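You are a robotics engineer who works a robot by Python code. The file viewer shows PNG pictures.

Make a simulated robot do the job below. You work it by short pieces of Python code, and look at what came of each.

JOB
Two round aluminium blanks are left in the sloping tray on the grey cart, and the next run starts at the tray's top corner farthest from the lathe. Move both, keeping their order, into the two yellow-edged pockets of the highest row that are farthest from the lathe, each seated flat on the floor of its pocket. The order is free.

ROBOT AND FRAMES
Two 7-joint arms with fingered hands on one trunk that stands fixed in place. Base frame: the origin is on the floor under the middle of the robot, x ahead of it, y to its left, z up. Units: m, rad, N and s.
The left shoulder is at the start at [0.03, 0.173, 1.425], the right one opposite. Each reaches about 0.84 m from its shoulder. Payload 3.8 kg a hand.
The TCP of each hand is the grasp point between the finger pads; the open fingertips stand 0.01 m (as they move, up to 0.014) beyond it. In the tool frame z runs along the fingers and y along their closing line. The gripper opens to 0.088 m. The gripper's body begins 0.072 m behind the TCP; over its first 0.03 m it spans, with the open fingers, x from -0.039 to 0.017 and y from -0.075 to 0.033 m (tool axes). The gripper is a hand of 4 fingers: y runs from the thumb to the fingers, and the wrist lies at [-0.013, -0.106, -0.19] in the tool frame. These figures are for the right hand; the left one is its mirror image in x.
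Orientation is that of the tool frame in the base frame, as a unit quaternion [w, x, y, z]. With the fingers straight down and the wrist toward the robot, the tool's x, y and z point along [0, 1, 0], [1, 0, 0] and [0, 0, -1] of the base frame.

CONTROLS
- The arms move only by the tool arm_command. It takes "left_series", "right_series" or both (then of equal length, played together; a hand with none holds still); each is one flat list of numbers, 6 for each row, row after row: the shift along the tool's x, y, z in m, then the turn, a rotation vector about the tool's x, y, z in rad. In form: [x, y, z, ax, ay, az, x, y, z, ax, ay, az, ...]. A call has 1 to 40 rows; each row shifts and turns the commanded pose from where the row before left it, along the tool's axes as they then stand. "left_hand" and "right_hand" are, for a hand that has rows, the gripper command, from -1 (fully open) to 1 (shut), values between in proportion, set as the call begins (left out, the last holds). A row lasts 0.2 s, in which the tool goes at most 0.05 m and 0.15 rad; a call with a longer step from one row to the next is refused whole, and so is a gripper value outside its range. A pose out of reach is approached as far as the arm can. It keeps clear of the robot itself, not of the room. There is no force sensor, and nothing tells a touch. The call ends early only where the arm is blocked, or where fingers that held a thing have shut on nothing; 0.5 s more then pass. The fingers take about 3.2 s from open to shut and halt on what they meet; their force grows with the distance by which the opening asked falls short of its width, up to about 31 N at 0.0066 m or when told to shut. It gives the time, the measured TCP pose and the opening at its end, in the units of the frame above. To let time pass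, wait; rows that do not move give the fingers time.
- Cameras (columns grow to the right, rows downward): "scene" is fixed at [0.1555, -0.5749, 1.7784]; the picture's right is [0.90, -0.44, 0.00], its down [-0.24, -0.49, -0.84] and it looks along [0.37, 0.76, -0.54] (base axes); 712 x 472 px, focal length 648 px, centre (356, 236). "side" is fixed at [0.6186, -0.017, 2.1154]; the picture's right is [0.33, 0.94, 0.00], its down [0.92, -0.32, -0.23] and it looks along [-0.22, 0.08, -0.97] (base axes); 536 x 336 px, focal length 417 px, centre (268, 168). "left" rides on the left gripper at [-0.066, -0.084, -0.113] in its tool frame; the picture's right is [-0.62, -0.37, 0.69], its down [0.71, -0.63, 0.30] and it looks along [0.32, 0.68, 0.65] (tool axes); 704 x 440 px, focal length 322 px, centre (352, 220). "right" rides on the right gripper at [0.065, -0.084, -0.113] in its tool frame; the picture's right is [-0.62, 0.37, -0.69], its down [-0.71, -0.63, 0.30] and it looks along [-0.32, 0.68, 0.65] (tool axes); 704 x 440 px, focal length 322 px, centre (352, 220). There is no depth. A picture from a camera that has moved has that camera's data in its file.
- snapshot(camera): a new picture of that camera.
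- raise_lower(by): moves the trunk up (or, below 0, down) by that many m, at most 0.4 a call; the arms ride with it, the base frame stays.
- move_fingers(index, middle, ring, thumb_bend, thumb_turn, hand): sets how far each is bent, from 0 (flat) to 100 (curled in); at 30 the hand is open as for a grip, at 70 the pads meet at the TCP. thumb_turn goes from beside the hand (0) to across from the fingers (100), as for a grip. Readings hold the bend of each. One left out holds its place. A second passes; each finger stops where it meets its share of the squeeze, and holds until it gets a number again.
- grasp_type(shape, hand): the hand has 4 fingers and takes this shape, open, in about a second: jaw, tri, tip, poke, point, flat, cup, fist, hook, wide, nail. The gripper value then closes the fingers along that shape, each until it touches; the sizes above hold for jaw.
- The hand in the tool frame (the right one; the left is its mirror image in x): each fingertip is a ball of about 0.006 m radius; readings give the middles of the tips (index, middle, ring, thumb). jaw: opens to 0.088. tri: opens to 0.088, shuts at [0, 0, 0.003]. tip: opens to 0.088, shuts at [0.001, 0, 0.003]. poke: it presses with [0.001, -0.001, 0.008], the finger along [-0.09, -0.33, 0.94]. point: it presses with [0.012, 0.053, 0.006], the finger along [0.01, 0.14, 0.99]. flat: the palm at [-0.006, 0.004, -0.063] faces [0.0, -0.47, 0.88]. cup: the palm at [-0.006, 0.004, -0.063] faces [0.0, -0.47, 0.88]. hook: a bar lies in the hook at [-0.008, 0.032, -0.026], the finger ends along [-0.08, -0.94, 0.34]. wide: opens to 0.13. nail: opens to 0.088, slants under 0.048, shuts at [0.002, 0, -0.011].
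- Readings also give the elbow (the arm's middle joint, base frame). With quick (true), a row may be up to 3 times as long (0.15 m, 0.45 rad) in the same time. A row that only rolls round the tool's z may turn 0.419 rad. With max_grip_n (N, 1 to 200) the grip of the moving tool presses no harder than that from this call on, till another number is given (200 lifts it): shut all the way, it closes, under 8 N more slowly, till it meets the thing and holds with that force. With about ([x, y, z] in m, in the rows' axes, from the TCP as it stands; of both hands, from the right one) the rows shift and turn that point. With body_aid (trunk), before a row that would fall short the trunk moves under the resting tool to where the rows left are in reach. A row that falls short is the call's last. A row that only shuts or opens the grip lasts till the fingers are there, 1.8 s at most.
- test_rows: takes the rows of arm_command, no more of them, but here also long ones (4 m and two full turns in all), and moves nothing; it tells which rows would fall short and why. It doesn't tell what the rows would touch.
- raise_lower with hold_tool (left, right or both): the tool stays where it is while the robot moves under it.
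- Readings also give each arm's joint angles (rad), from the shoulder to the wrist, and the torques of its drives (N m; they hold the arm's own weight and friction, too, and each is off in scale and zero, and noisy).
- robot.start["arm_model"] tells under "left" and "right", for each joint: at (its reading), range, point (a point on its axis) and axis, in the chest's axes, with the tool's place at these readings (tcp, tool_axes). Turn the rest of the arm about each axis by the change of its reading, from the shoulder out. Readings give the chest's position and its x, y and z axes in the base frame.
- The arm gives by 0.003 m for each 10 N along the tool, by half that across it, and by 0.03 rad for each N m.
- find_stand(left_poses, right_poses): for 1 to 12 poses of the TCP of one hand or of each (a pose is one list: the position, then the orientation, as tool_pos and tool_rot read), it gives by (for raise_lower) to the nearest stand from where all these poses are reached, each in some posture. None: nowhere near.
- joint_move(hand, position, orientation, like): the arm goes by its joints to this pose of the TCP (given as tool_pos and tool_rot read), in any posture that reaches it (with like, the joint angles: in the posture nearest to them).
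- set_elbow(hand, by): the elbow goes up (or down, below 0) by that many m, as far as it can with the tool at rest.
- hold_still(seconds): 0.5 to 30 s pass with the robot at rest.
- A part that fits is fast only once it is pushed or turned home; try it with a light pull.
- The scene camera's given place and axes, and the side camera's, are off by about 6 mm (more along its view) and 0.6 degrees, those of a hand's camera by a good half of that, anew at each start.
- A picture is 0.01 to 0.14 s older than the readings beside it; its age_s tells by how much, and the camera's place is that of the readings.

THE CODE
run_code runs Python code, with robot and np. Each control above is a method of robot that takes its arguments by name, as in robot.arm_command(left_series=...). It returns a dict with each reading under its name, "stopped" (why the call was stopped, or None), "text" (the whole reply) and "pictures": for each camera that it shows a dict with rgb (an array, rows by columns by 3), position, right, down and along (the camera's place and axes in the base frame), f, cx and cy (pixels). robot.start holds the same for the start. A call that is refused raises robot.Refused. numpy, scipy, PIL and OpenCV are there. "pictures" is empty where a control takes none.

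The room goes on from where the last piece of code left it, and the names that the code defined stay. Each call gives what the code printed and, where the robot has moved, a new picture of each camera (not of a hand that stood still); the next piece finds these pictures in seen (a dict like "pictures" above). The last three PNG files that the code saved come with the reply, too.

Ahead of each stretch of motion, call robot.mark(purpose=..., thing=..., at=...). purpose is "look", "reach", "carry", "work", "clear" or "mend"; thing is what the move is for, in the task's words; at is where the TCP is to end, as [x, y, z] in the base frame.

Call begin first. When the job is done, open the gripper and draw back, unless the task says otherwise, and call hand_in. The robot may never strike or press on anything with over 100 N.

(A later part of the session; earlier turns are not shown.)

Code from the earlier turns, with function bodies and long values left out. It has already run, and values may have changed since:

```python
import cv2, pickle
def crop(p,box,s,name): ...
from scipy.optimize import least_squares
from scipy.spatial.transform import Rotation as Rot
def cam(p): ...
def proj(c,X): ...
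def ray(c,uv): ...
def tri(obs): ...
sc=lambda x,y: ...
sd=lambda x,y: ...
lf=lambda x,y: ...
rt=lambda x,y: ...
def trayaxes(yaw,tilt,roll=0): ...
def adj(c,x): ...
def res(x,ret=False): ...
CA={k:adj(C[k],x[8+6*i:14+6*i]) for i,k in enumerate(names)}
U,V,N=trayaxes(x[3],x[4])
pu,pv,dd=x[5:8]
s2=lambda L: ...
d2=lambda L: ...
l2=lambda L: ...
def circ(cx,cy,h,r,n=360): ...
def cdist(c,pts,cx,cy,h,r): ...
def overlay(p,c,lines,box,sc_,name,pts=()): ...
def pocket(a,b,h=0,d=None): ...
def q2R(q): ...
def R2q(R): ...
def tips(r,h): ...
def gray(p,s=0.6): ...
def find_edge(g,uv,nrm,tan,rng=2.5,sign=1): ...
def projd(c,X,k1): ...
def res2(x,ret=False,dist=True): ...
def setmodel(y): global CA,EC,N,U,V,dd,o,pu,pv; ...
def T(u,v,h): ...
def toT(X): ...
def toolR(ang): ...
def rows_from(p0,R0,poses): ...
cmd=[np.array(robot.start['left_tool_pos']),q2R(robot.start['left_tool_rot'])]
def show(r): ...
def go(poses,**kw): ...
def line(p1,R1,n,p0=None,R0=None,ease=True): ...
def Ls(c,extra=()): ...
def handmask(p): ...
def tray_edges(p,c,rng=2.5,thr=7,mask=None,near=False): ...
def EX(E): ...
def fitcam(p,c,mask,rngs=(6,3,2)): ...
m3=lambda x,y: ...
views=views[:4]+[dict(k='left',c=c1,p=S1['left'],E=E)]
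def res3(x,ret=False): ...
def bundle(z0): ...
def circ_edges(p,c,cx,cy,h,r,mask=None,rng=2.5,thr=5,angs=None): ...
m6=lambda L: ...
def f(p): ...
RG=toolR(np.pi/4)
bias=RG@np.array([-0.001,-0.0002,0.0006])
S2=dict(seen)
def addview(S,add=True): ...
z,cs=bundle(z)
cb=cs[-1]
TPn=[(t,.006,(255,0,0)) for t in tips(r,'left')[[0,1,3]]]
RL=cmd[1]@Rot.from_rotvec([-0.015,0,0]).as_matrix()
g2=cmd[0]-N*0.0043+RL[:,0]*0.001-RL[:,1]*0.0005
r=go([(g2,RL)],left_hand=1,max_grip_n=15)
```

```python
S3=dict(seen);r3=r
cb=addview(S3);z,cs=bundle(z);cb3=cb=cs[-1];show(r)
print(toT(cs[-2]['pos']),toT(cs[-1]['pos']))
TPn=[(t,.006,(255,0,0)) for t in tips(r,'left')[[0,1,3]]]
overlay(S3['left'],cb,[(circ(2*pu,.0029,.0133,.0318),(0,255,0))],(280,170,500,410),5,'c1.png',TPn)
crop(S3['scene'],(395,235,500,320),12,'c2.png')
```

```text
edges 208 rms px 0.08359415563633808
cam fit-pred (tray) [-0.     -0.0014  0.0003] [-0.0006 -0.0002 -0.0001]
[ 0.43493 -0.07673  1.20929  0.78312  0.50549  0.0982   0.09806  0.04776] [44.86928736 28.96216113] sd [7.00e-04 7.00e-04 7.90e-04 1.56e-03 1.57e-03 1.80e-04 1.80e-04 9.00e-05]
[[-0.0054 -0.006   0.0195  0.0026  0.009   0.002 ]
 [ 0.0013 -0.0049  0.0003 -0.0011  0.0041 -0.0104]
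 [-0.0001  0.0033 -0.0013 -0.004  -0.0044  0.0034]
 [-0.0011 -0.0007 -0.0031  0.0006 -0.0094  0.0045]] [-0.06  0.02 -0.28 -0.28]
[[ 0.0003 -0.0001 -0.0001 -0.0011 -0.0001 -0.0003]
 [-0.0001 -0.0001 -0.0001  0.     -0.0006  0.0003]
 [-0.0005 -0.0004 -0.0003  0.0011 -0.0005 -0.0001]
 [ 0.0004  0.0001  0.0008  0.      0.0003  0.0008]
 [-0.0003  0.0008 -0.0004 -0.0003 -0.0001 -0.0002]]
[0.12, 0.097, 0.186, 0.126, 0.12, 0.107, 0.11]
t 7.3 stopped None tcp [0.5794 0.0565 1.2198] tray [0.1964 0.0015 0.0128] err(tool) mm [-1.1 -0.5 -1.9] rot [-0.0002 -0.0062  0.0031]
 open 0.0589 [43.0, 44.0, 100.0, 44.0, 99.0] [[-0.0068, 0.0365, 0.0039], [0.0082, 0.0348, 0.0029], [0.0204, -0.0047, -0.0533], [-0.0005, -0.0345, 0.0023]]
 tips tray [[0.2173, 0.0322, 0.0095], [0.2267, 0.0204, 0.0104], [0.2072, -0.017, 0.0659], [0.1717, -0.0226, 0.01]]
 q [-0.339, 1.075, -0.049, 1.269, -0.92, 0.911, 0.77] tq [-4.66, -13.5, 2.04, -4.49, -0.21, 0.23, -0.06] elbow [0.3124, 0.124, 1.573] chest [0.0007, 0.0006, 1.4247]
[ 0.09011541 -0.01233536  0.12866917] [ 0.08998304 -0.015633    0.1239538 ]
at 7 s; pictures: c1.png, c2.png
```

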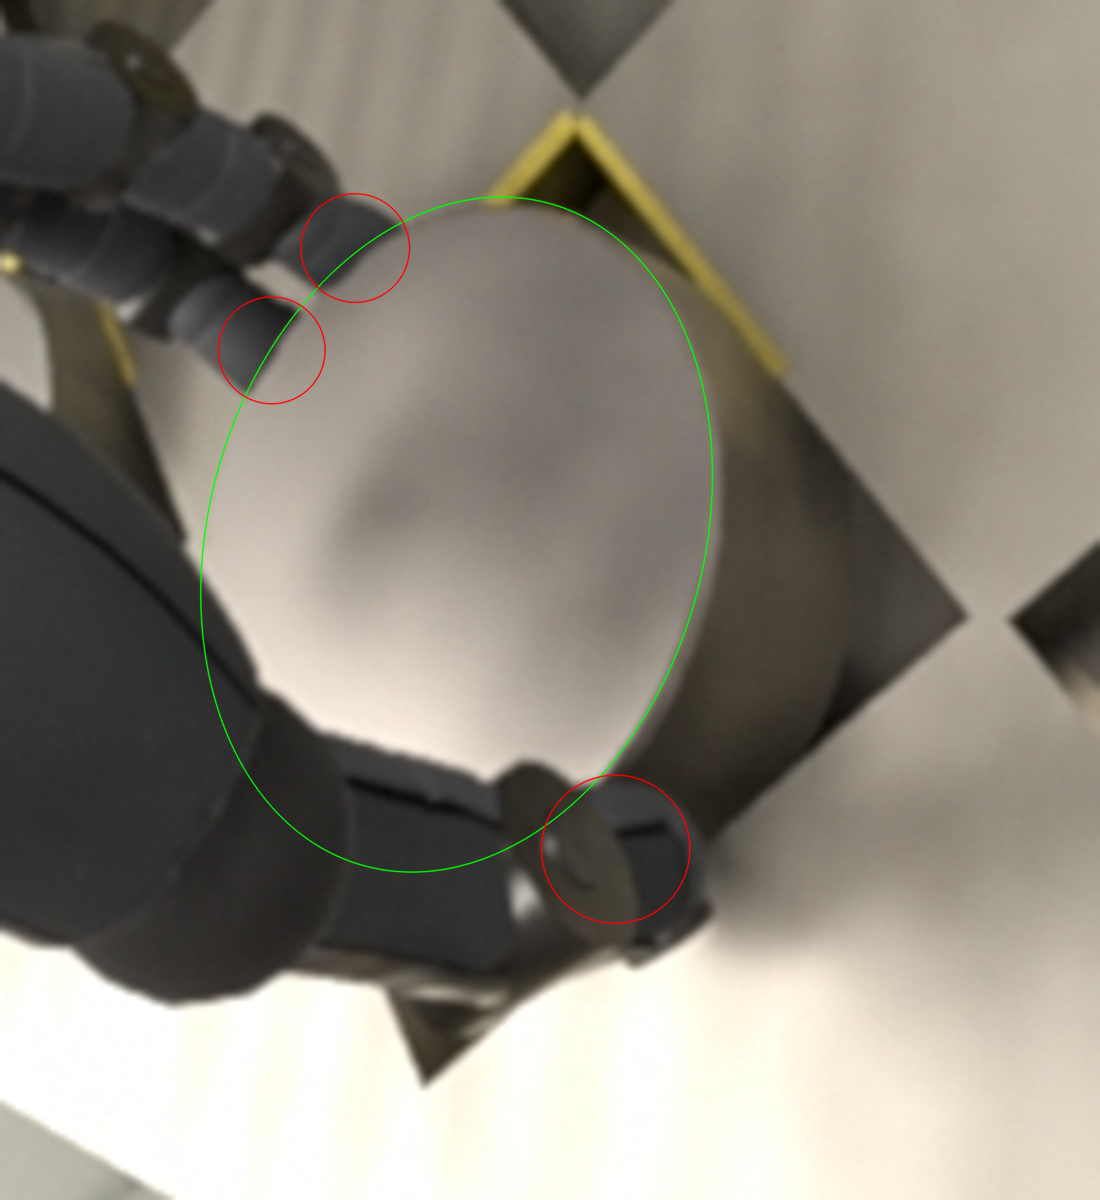

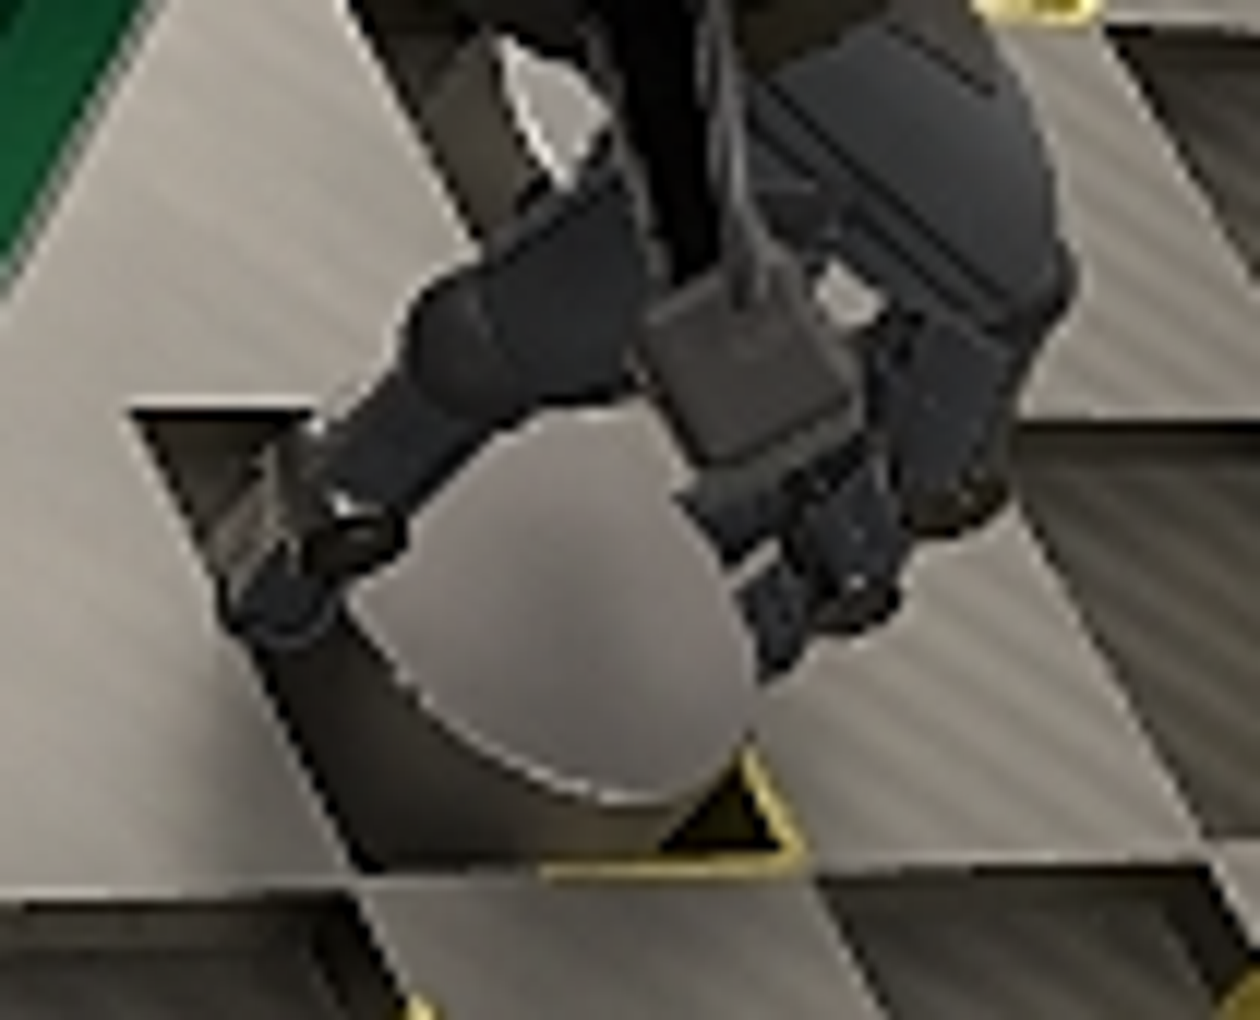

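```python
robot.mark(purpose='carry',thing='round aluminium blank nearer the top corner',at=[float(a) for a in g2-U*2*pu])
r=go([(g2+N*0.004-V*0.0003,RL),(g2+N*0.009-V*0.001,RL)])
S4=dict(left=robot.snapshot(camera='left')['pictures']['left']);r4=r
BL=[(2*pu,.002,-.01,.023),(3*pu,.003,-.01,.015)]
cb=addview(S4);print(toT(cb['pos'])-toT(cb3['pos']))
overlay(S4['left'],cb3,[(circ(2*pu,.0029,.0133,.0318),(0,255,0))],(280,170,500,410),5,'c1.png')
```

```text
t 8.2 stopped None tcp [0.581  0.0542 1.2276] tray [1.959e-01 1.000e-04 2.100e-02] err(tool) mm [-1.2 -1.1 -1.1] rot [-0.0007 -0.0034  0.004 ]
 open 0.0589 [43.0, 44.0, 100.0, 44.0, 99.0] [[-0.0078, 0.0357, 0.0037], [0.0082, 0.0348, 0.0029], [0.0209, -0.0049, -0.0556], [-0.0005, -0.0345, 0.0023]]
 tips tray [[0.2155, 0.031, 0.0179], [0.2262, 0.0191, 0.0186], [0.2068, -0.0188, 0.0764], [0.1713, -0.024, 0.0182]]
 q [-0.344, 1.068, -0.042, 1.253, -0.909, 0.93, 0.754] tq [-4.82, -13.9, 2.51, -5.62, -0.26, 0.21, -0.07] elbow [0.3125, 0.1229, 1.5744] chest [0.0005, 0.0007, 1.4247]
edges 217 rms px 0.10233198605281793
cam fit-pred (tray) [0.0003 0.0004 0.    ] [-0.0002  0.0013 -0.0008]
[-0.00049517 -0.00178278  0.00863266]
at 8 s; pictures: scene, left, side, c1.png
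```

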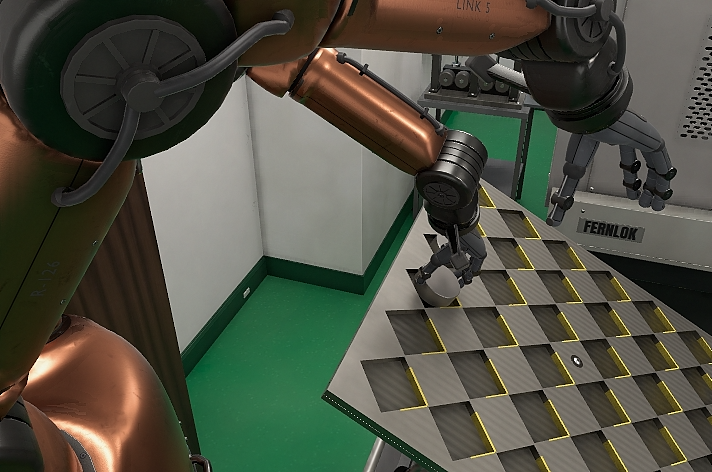

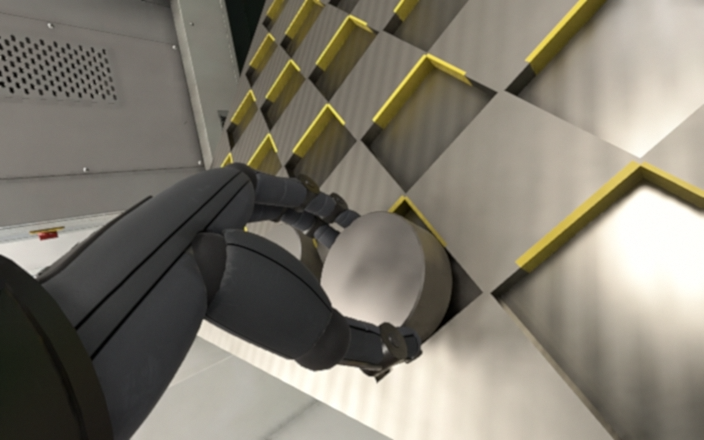

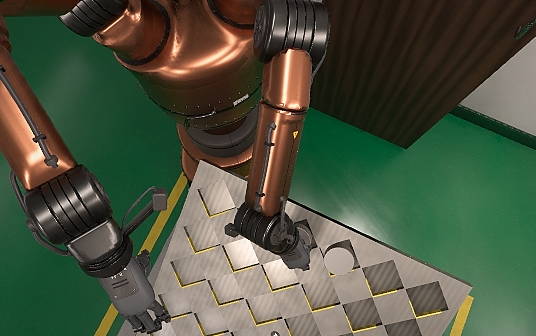

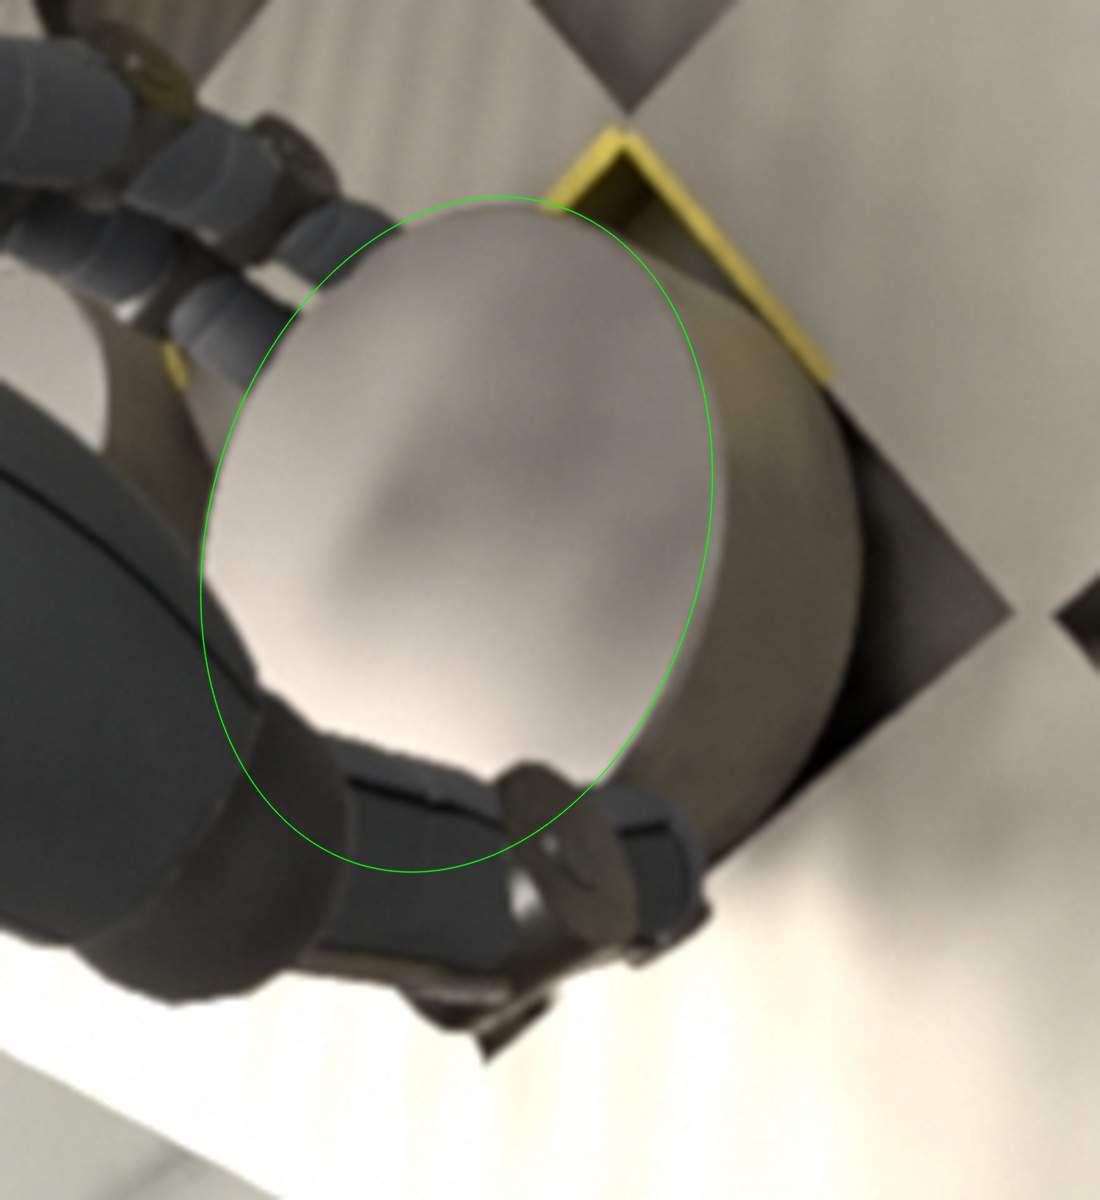

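```python
def arc(p0,p1,R,fr,hs):
    return [(p0+(p1-p0)*f+N*h,R) for f,h in zip(fr,hs)]
a0=g2-V*0.001;a1=g2-U*(2*pu-0.0008)-V*0.001
r=go(arc(a0,a1,RL,[0,0.02,0.1,0.23,0.39,0.55,0.71,0.85,0.95,0.99,1],[.017,.025,.029,.03,.03,.03,.03,.028,.025,.02,.016]))
```

```text
t 10.6 stopped None tcp [ 0.4469 -0.0855  1.2332] tray [0.0023 0.0012 0.028 ] err(tool) mm [-0.6  1.1 -1.1] rot [-0.0007 -0.0034  0.004 ]
 open 0.0589 [43.0, 44.0, 100.0, 44.0, 99.0] [[-0.0078, 0.0357, 0.0037], [0.0082, 0.0348, 0.0029], [0.0209, -0.0049, -0.0556], [-0.0005, -0.0345, 0.0023]]
 tips tray [[0.0219, 0.0321, 0.0249], [0.0326, 0.0202, 0.0256], [0.0132, -0.0177, 0.0835], [-0.0223, -0.0229, 0.0252]]
 q [-0.679, 1.028, -0.007, 1.543, -0.901, 0.981, 1.175] tq [-3.94, -12.58, 2.03, -4.95, -0.33, 0.27, -0.04] elbow [0.2563, 0.0483, 1.6166] chest [0.0005, 0.0006, 1.425]
at 11 s; pictures: scene, left, side
```

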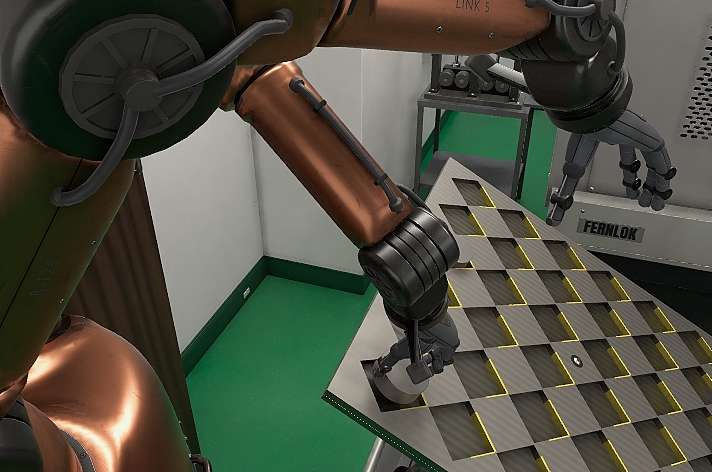

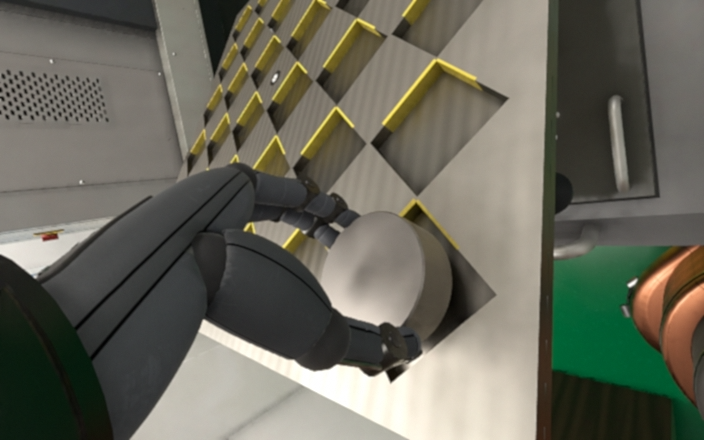

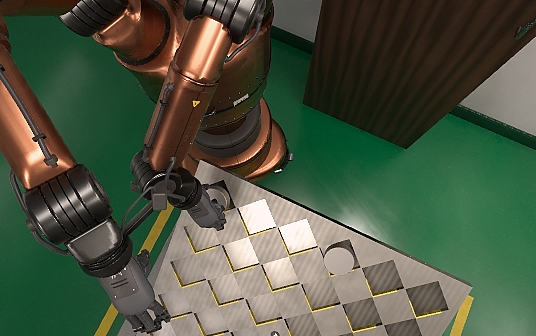

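```python
S5=dict(seen);r5=r
BL=[(0,.002,0,.03),(3*pu,.003,-.01,.015)]
cb=addview(S5);z,cs=bundle(z);cb5=cb=cs[-1];cb3=cs[6]
RB,HB=0.0318,0.0235
def cyl(p,dh,r=RB,angs=None):
    a=np.radians(np.arange(0,361,2) if angs is None else np.array(angs,float))
    Rr=Rot.from_rotvec(U*p[3]+V*p[4]).as_matrix()
    return T(*p[:3])+(np.outer(r*np.cos(a),U)+np.outer(r*np.sin(a),V)+dh*N)@Rr.T
def ring_edges(pic,c,p,dh,angs,mask,rng,thr=4):
    g=gray(pic);out=[]
    A=proj(c,cyl(p,dh,RB,angs));B=proj(c,cyl(p,dh,RB,np.array(angs)+1))
    for t,uv,uv2 in zip(angs,A,B):
        tan=(uv2-uv)/np.linalg.norm(uv2-uv);nrm=np.array([-tan[1],tan[0]])
        e=find_edge(g,uv,nrm,tan,rng,0)
        if e and e[1]>thr and (mask is None or not mask[int(e[0][1]),int(e[0][0])]): out.append((t,*e[0],*nrm))
    return np.array(out)
tm=np.zeros((440,704),np.uint8);cv2.fillPoly(tm,[np.array([(280,240),(322,280),(336,303),(380,320),(420,325),(428,360),(350,380),(280,380)])],1)
def fitblank(pic,c,p,rngs=(5,3,2),bot=np.arange(110,232,4)):
    p=np.array(p,float)
    for rng in rngs:
        Es=[(HB,ring_edges(pic,c,p,HB,np.arange(0,360,4),tm,rng)),(0,ring_edges(pic,c,p,0,bot,tm,rng))]
        f=lambda q:np.concatenate([((proj(c,cyl(q,dh,RB,E[:,0]))-E[:,1:3])*E[:,3:5]).sum(1) for dh,E in Es if len(E)]+[(q-p)/[.01,.01,.01,.2,.2]])
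        s=least_squares(f,p,loss='soft_l1',f_scale=.5,x_scale=[.001]*3+[.03]*2);p=s.x
    print('blank bottom centre',np.round(p[:3],4),'tilt about U,V deg',np.round(np.degrees(p[3:]),2),[len(E) for _,E in Es],np.round(np.std(s.fun),2));return p
print('at grasp');pb3=fitblank(S3['left'],cb3,[2*pu,.002,-.0102,0,0])
print('before');pb2=fitblank(S2['left'],cs[5],[2*pu,.003,-.0102,0,0])
print('now');pb=fitblank(S5['left'],cb,[.001,.002,.005,0,0])
overlay(S5['left'],cb,[(cyl(pb,HB),(0,255,0)),(cyl(pb,0),(0,0,255)),(pocket(0,0),(255,0,0))],(290,170,510,410),5,'c1.png')
overlay(S5['scene'],CA['scene'],[(cyl(pb,HB),(0,255,0)),(cyl(pb,0),(0,0,255)),(pocket(0,0),(255,0,0))],(350,330,460,425),11,'c2.png')
```

```text
edges 369 rms px 0.20394408458955007
cam fit-pred (tray) [ 0.0015 -0.0004 -0.0004] [-0.0008  0.0014 -0.0011]
[ 0.43487 -0.0768   1.20904  0.78365  0.50559  0.09832  0.09817  0.04784] [44.89973061 28.96818751] sd [7.00e-04 6.80e-04 7.60e-04 1.42e-03 1.53e-03 1.50e-04 1.60e-04 8.00e-05]
[[-0.0051 -0.0059  0.0187  0.0025  0.0095  0.0023]
 [ 0.0014 -0.0049 -0.0006 -0.0012  0.0042 -0.0098]
 [-0.0002  0.0033 -0.001  -0.0038 -0.004   0.0034]
 [-0.0008 -0.0007 -0.0031  0.0003 -0.0091  0.0047]] [-0.06  0.01 -0.3  -0.29]
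[[ 0.0003  0.0001 -0.0005 -0.001  -0.0003 -0.    ]
 [-0.0001 -0.0001 -0.0001  0.     -0.0006  0.0003]
 [-0.0003 -0.0005 -0.0005  0.0013 -0.0009  0.0001]
 [ 0.0006 -0.      0.0006  0.0003 -0.0001  0.0011]
 [-0.0001  0.0007 -0.0006 -0.0001 -0.0005  0.    ]
 [-0.     -0.0004  0.0001 -0.0002  0.0007 -0.0002]
 [-0.0006  0.0004  0.0008 -0.0005  0.0008 -0.0008]]
[0.12, 0.095, 0.19, 0.125, 0.115, 0.121, 0.134, 0.143, 0.145]
at grasp
blank bottom centre [ 0.1977  0.0022 -0.0113] tilt about U,V deg [1.87 1.26] [47, 14] 0.83
before
blank bottom centre [ 0.1968  0.0018 -0.0097] tilt about U,V deg [2.84 0.33] [41, 15] 0.7
now
blank bottom centre [ 0.0011 -0.0006  0.0063] tilt about U,V deg [ 1.04 -0.56] [52, 30] 0.65
at 11 s; pictures: c1.png, c2.png
```

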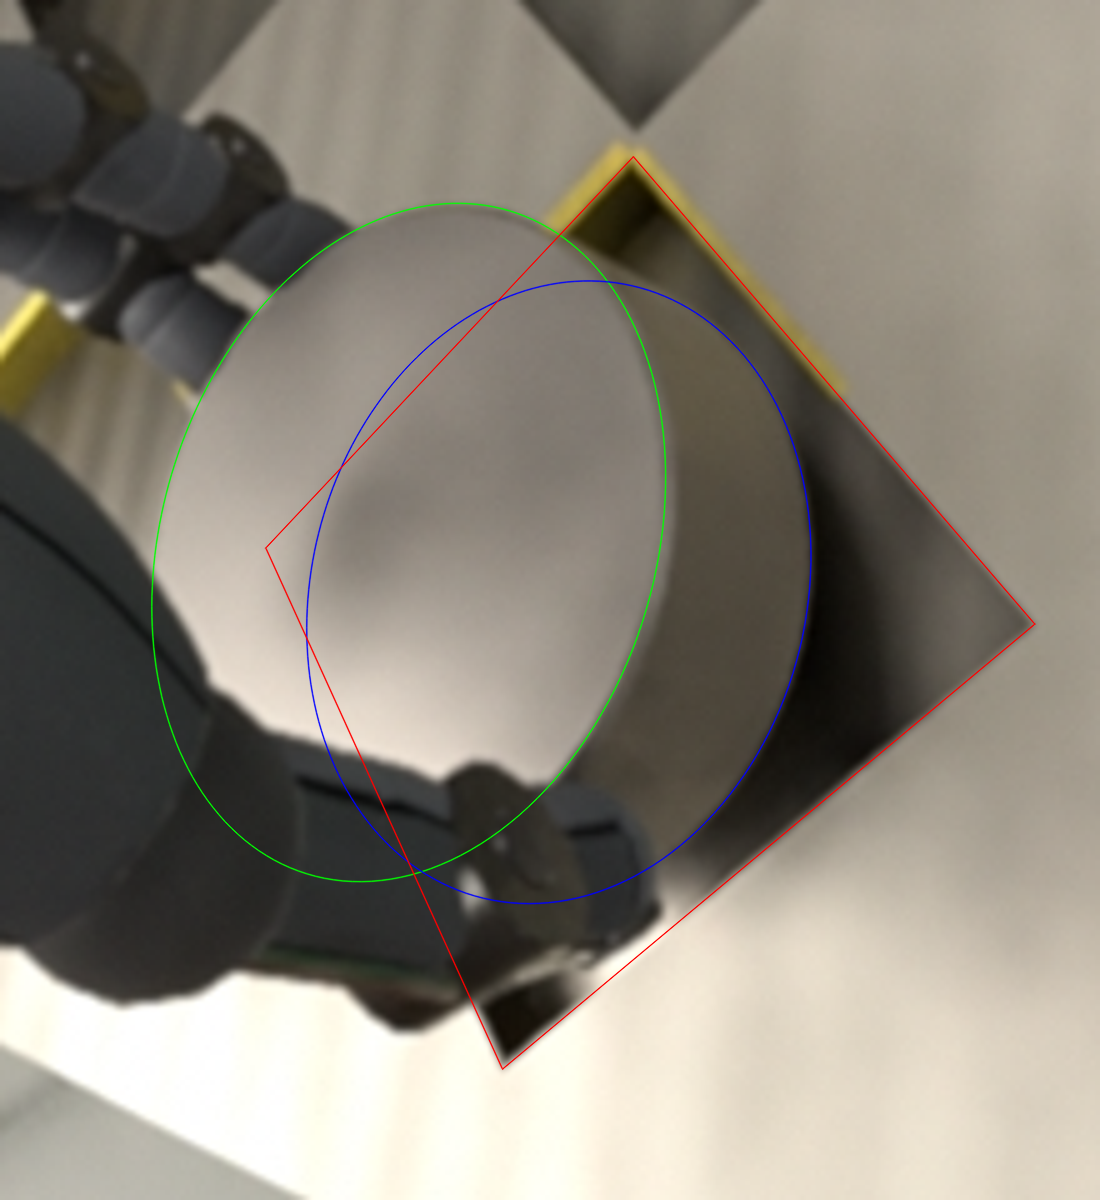

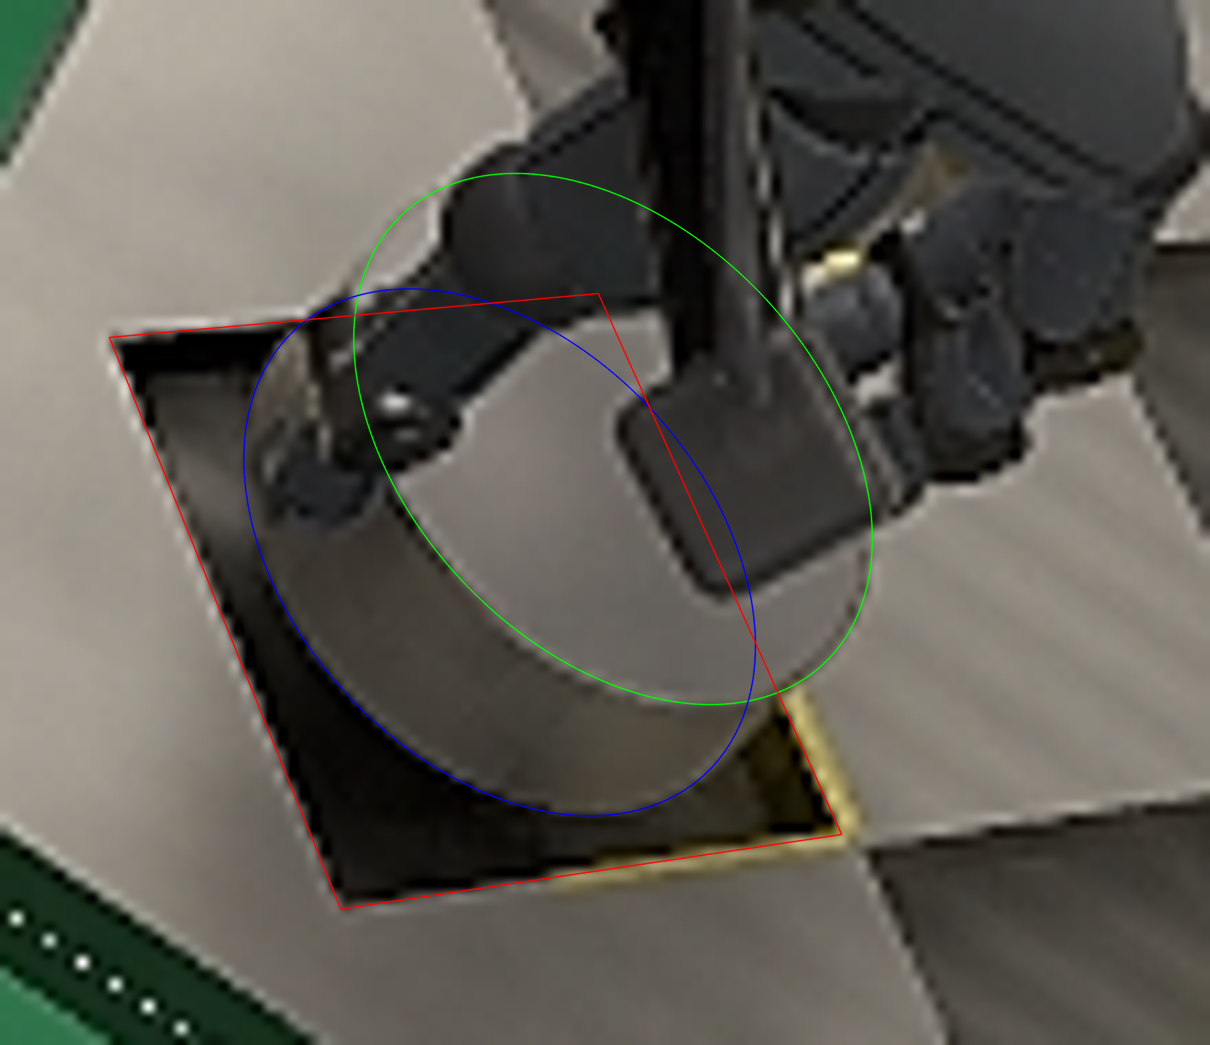

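```python
print(toT(cb5['pos'])-toT(cb3['pos'])+[2*pu,0,0])
b0=cmd[0]-U*0.0008+V*0.0004
r=go([(b0-N*0.003,RL),(b0-N*0.007,RL),(b0-N*0.011,RL),(b0-N*0.0145+V*0.0008,RL),(b0-N*0.0165+V*0.0014,RL)])
S6=dict(left=robot.snapshot(camera='left')['pictures']['left']);r6=r
BL=[(0,.002,0,.016),(3*pu,.003,-.01,.015)]
cb=addview(S6,False);print(toT(cb['pos'])-toT(cb3['pos'])+[2*pu,0,0])
pb=fitblank(S6['left'],cb,[0,.002,-.01,0,0])
overlay(S6['left'],cb,[(circ(0,.0029,.0133,.0318),(0,255,0)),(circ(0,.0029,-.0102,.0318),(0,0,255))],(280,170,500,410),5,'c1.png')
```

```text
[ 0.00221842 -0.00243416  0.01584446]
t 11.8 stopped None tcp [ 0.4402 -0.0805  1.2184] tray [0.0012 0.001  0.0113] err(tool) mm [ 0.4 -0.5 -0.7] rot [-0.0007 -0.0034  0.004 ]
 open 0.0589 [43.0, 44.0, 100.0, 44.0, 99.0] [[-0.0078, 0.0357, 0.0037], [0.0082, 0.0348, 0.0029], [0.0209, -0.0049, -0.0556], [-0.0005, -0.0345, 0.0023]]
 tips tray [[0.0208, 0.0319, 0.0082], [0.0315, 0.02, 0.0089], [0.0121, -0.0179, 0.0667], [-0.0234, -0.0231, 0.0085]]
 q [-0.682, 1.038, -0.021, 1.58, -0.918, 0.941, 1.211] tq [-3.52, -11.54, 1.44, -3.97, -0.33, 0.22, 0.03] elbow [0.2609, 0.0435, 1.6122] chest [0.0005, 0.0006, 1.425]
edges 359 rms px 0.21357640090398217
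cam fit-pred (tray) [-0.     -0.0009 -0.0007] [ 0.0001 -0.001  -0.0002]
[ 1.12303604e-03 -1.50911309e-03 -4.05872867e-05]
blank bottom centre [ 0.0027  0.002  -0.0128] tilt about U,V deg [-0.96  1.34] [47, 20] 0.8
at 12 s; pictures: scene, left, side, c1.png
```

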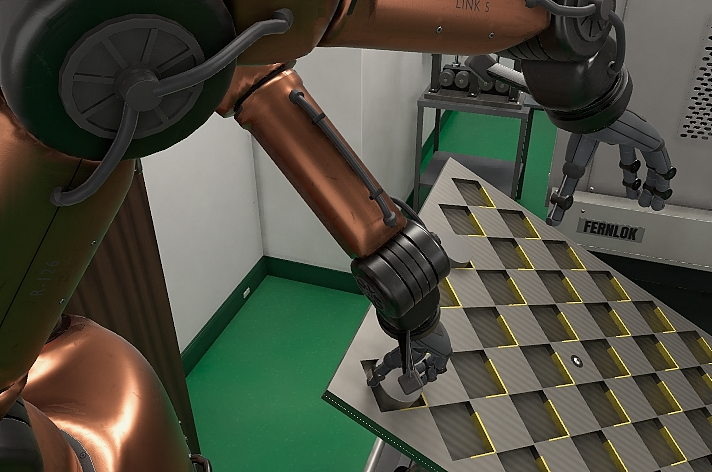

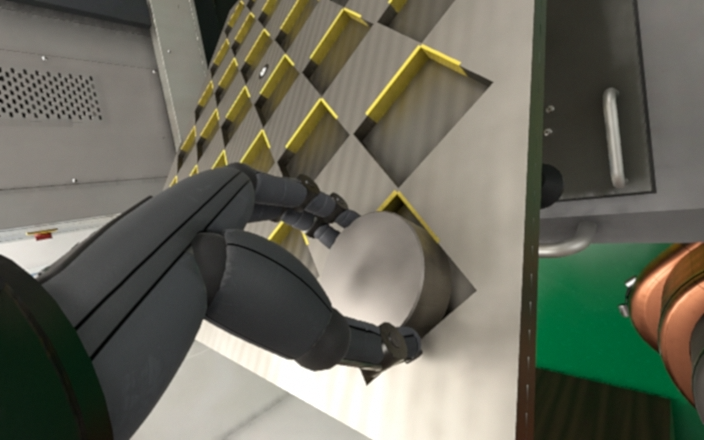

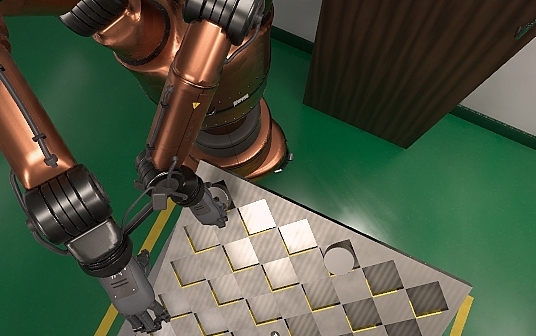

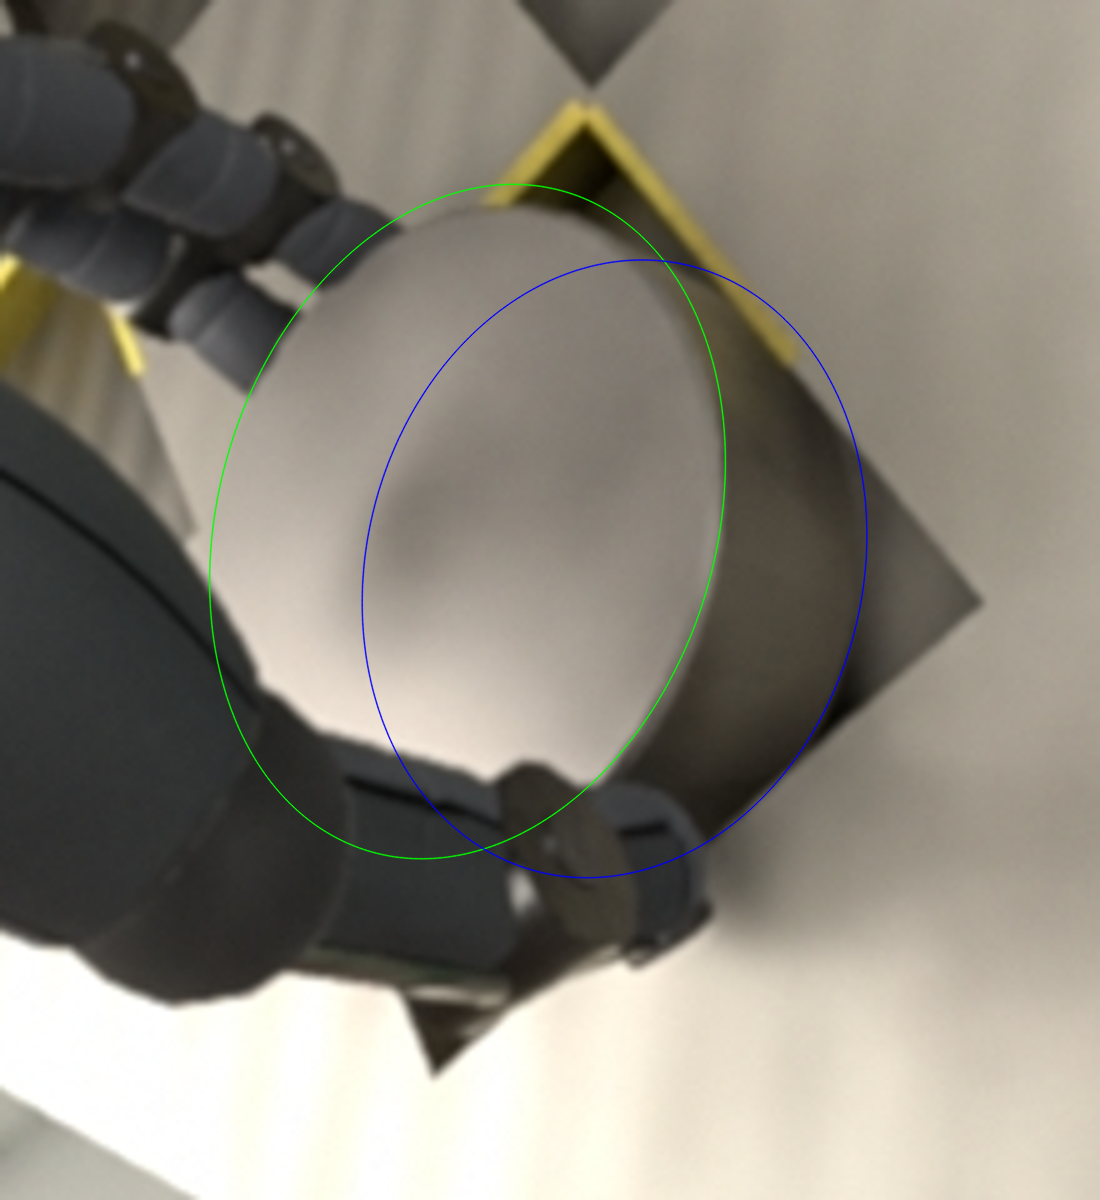

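```python
c0=cmd[0].copy()
robot.mark(purpose='clear',thing='first blank, in the corner pocket',at=[float(a) for a in c0+N*0.025])
r=go([(c0,RL)],left_hand=-0.75)
assert r['left_opening']>0.072
g3=T(3*pu,0.0024,0.0108)
robot.mark(purpose='reach',thing='second round aluminium blank',at=[float(a) for a in g3])
r=go(arc(c0,g3,RL,[0,0,0.04,0.15,0.3,0.46,0.62,0.77,0.9,0.98,1,1],[.007,.019,.029,.033,.034,.034,.034,.032,.029,.023,.015,.007]))
```

```text
t 13.0 stopped None tcp [ 0.4406 -0.0813  1.217 ] tray [0.0009 0.0025 0.0105] err(tool) mm [-0.8  0.3  0.2] rot [ 0.0012 -0.002   0.0027]
 open 0.0797 [35.0, 35.0, 96.0, 33.0, 97.0] [[-0.008, 0.0433, 0.0046], [0.0068, 0.0442, 0.0033], [0.0207, -0.0056, -0.0477], [-0.0002, -0.0461, 0.0024]]
 tips tray [[0.0258, 0.0389, 0.0065], [0.0369, 0.0291, 0.0078], [0.0112, -0.0166, 0.0581], [-0.0317, -0.0301, 0.0074]]
 q [-0.682, 1.04, -0.023, 1.581, -0.918, 0.941, 1.211] tq [-3.64, -12.09, 1.93, -4.44, -0.23, 0.23, -0.01] elbow [0.2609, 0.0435, 1.6122] chest [0.0004, 0.0006, 1.425]
t 15.8 stopped None tcp [0.6521 0.1246 1.2222] tray [0.296  0.003  0.0167] err(tool) mm [0.4 1.1 1.1] rot [ 0.0025 -0.0034  0.0032]
 open 0.0795 [35.0, 35.0, 95.0, 33.0, 97.0] [[-0.008, 0.0433, 0.0046], [0.0068, 0.0442, 0.0033], [0.0209, -0.0053, -0.0456], [-0.0002, -0.0461, 0.0024]]
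 tips tray [[0.3209, 0.0394, 0.0126], [0.332, 0.0296, 0.0139], [0.3068, -0.016, 0.0622], [0.2634, -0.0296, 0.0137]]
 q [-0.182, 1.222, -0.017, 0.843, -0.834, 1.012, 0.435] tq [-5.16, -14.48, 1.59, -5.13, -0.28, -0.11, 0.06] elbow [0.3425, 0.1485, 1.5198] chest [0.0006, 0.0007, 1.425]
at 16 s; pictures: scene, left, side
```

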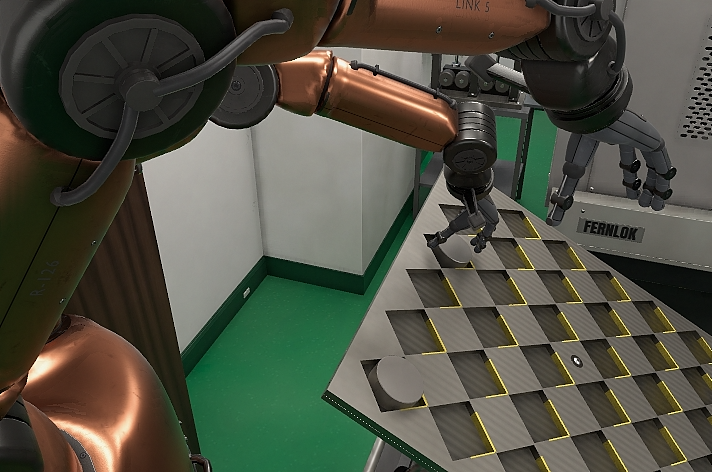

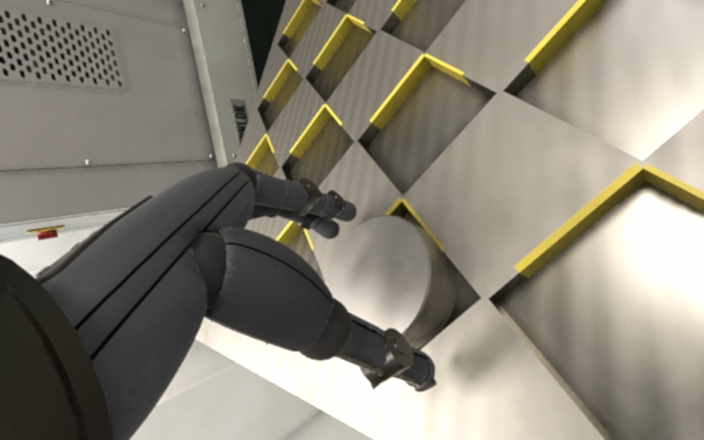

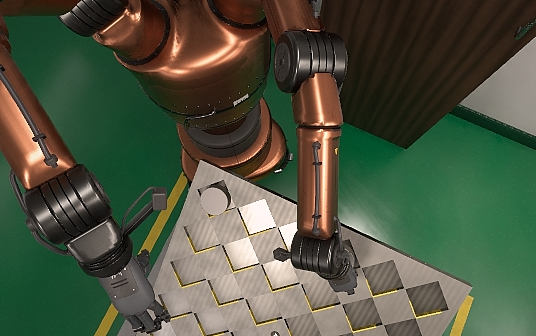

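```python
S7=dict(seen)
BL=[(0,.003,0,.016),(3*pu,.003,-.01,.015)]
cb7=addview(S7,False)
# TCP as seen from the camera, from the first grasp
tc=cb3['R']@(np.array(r3['left_tool_pos'])-cb3['pos'])
tcp=lambda c:toT(c['pos']+tc@c['R'])
print(tcp(cb3)-[2*pu,0,0],tcp(cb7)-[3*pu,0,0],tcp(cb))
ring=lambda a:[(circ(a*pu,.0029,.0133,.0318),(0,255,0))]
overlay(S7['left'],cb7,ring(3),(280,170,500,410),4,'c1.png')
overlay(S7['scene'],CA['scene'],ring(0),(350,335,450,420),10,'c2.png')
overlay(S7['side'],CA['side'],ring(0),(185,170,255,230),12,'c3.png')
```

```text
edges 145 rms px 0.09423967780281492
cam fit-pred (tray) [-0.0011  0.001   0.0003] [ 0.0003  0.0012 -0.0012]
[-0.00015683  0.00143082  0.01307252] [0.00022168 0.00229015 0.0188744 ] [0.00093542 0.00014215 0.01304175]
at 16 s; pictures: c1.png, c2.png, c3.png
```

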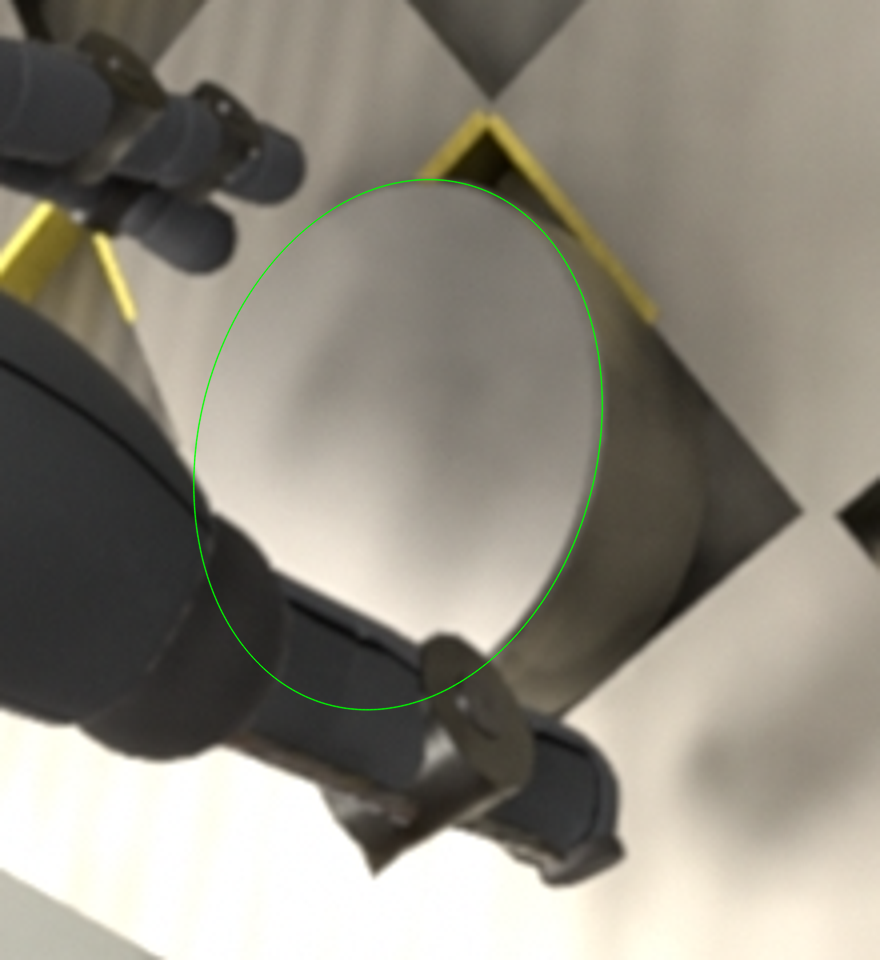

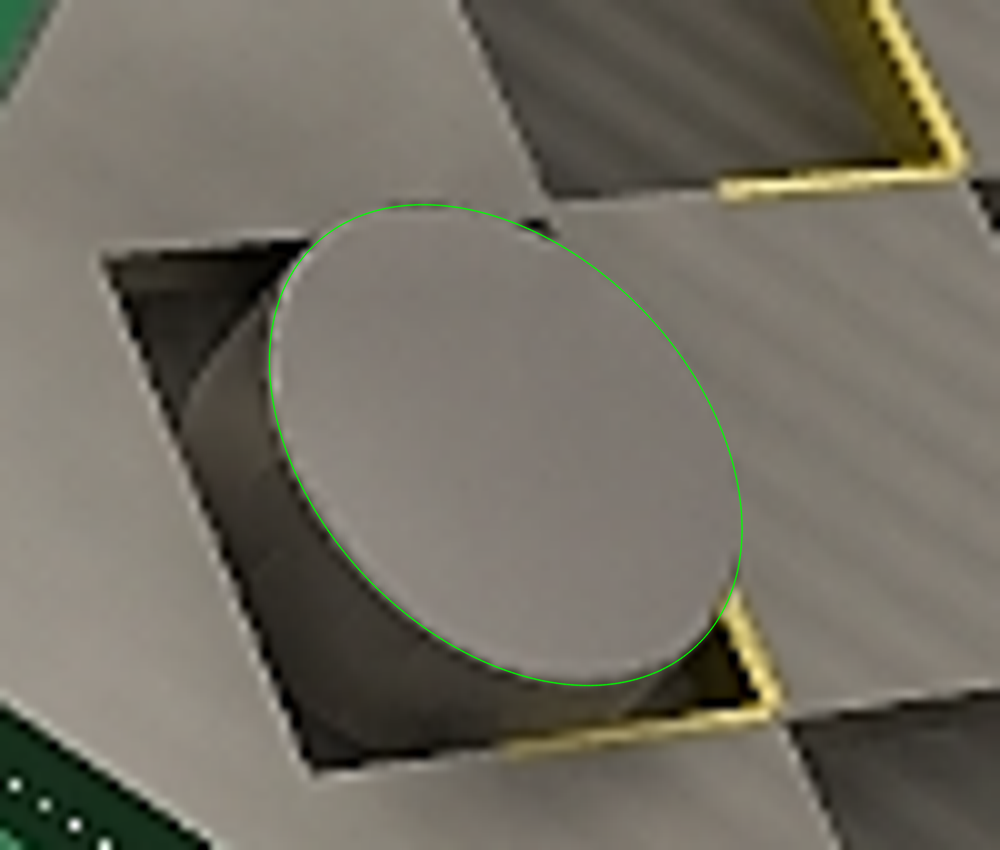

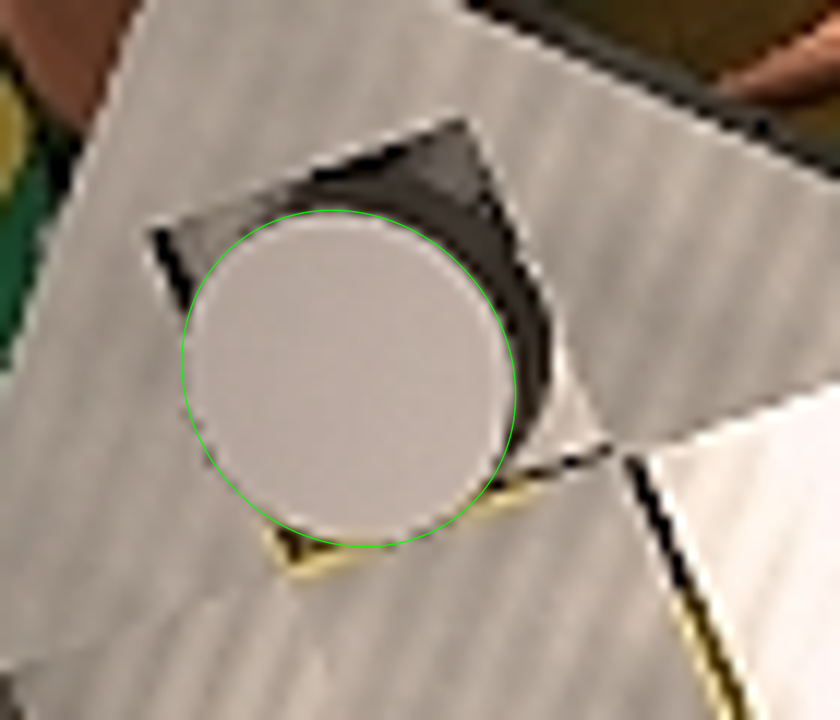

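```python
g3=cmd[0]-N*0.0066-V*0.0003-U*0.0002
robot.mark(purpose='reach',thing='second round aluminium blank',at=[float(a) for a in g3])
r=go([(g3+N*0.002,RL),(g3,RL)])
r=go([(g3,RL)],left_hand=1,max_grip_n=15)
S8=dict(left=robot.snapshot(camera='left')['pictures']['left']);r8=r
cb8=addview(S8,False);print(tcp(cb8)-[3*pu,0,0])
overlay(S8['left'],cb8,ring(3),(280,170,500,410),4,'c1.png')
```

```text
t 16.7 stopped None tcp [0.6487 0.1264 1.2182] tray [0.2949 0.0017 0.0114] err(tool) mm [ 0.4 -0.2 -0.2] rot [ 0.0012 -0.002   0.0027]
 open 0.0794 [35.0, 35.0, 95.0, 33.0, 97.0] [[-0.008, 0.0433, 0.0046], [0.0068, 0.0442, 0.0033], [0.0209, -0.0053, -0.0456], [-0.0002, -0.0461, 0.0024]]
 tips tray [[0.3198, 0.0381, 0.0074], [0.3309, 0.0283, 0.0087], [0.3056, -0.0173, 0.0569], [0.2623, -0.0309, 0.0084]]
 q [-0.18, 1.21, -0.024, 0.885, -0.841, 0.986, 0.456] tq [-5.14, -14.35, 1.62, -4.96, -0.3, -0.13, 0.06] elbow [0.3416, 0.1483, 1.5217] chest [0.0004, 0.0007, 1.425]
t 18.8 stopped None tcp [0.6486 0.1264 1.218 ] tray [0.2948 0.0017 0.0112] err(tool) mm [ 0.3 -0.2  0. ] rot [ 0.0025 -0.0062  0.0036]
 open 0.0569 [41.0, 42.0, 98.0, 48.0, 99.0] [[-0.0083, 0.0368, 0.0046], [0.0085, 0.0365, 0.0032], [0.0208, -0.0059, -0.0503], [-0.0003, -0.0327, 0.0035]]
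 tips tray [[0.3149, 0.0338, 0.0071], [0.3266, 0.0217, 0.0084], [0.3052, -0.0177, 0.0613], [0.2716, -0.0212, 0.0073]]
 q [-0.178, 1.21, -0.024, 0.885, -0.84, 0.986, 0.456] tq [-5.19, -14.09, 1.92, -5.85, -0.3, -0.05, -0.01] elbow [0.3416, 0.1483, 1.5217] chest [0.0004, 0.0008, 1.425]
edges 139 rms px 0.08006606286857207
cam fit-pred (tray) [-0.0012  0.0006  0.0003] [ 0.0012 -0.0002 -0.0014]
[-0.00084743  0.00094798  0.01222322]
at 19 s; pictures: scene, left, side, c1.png
```

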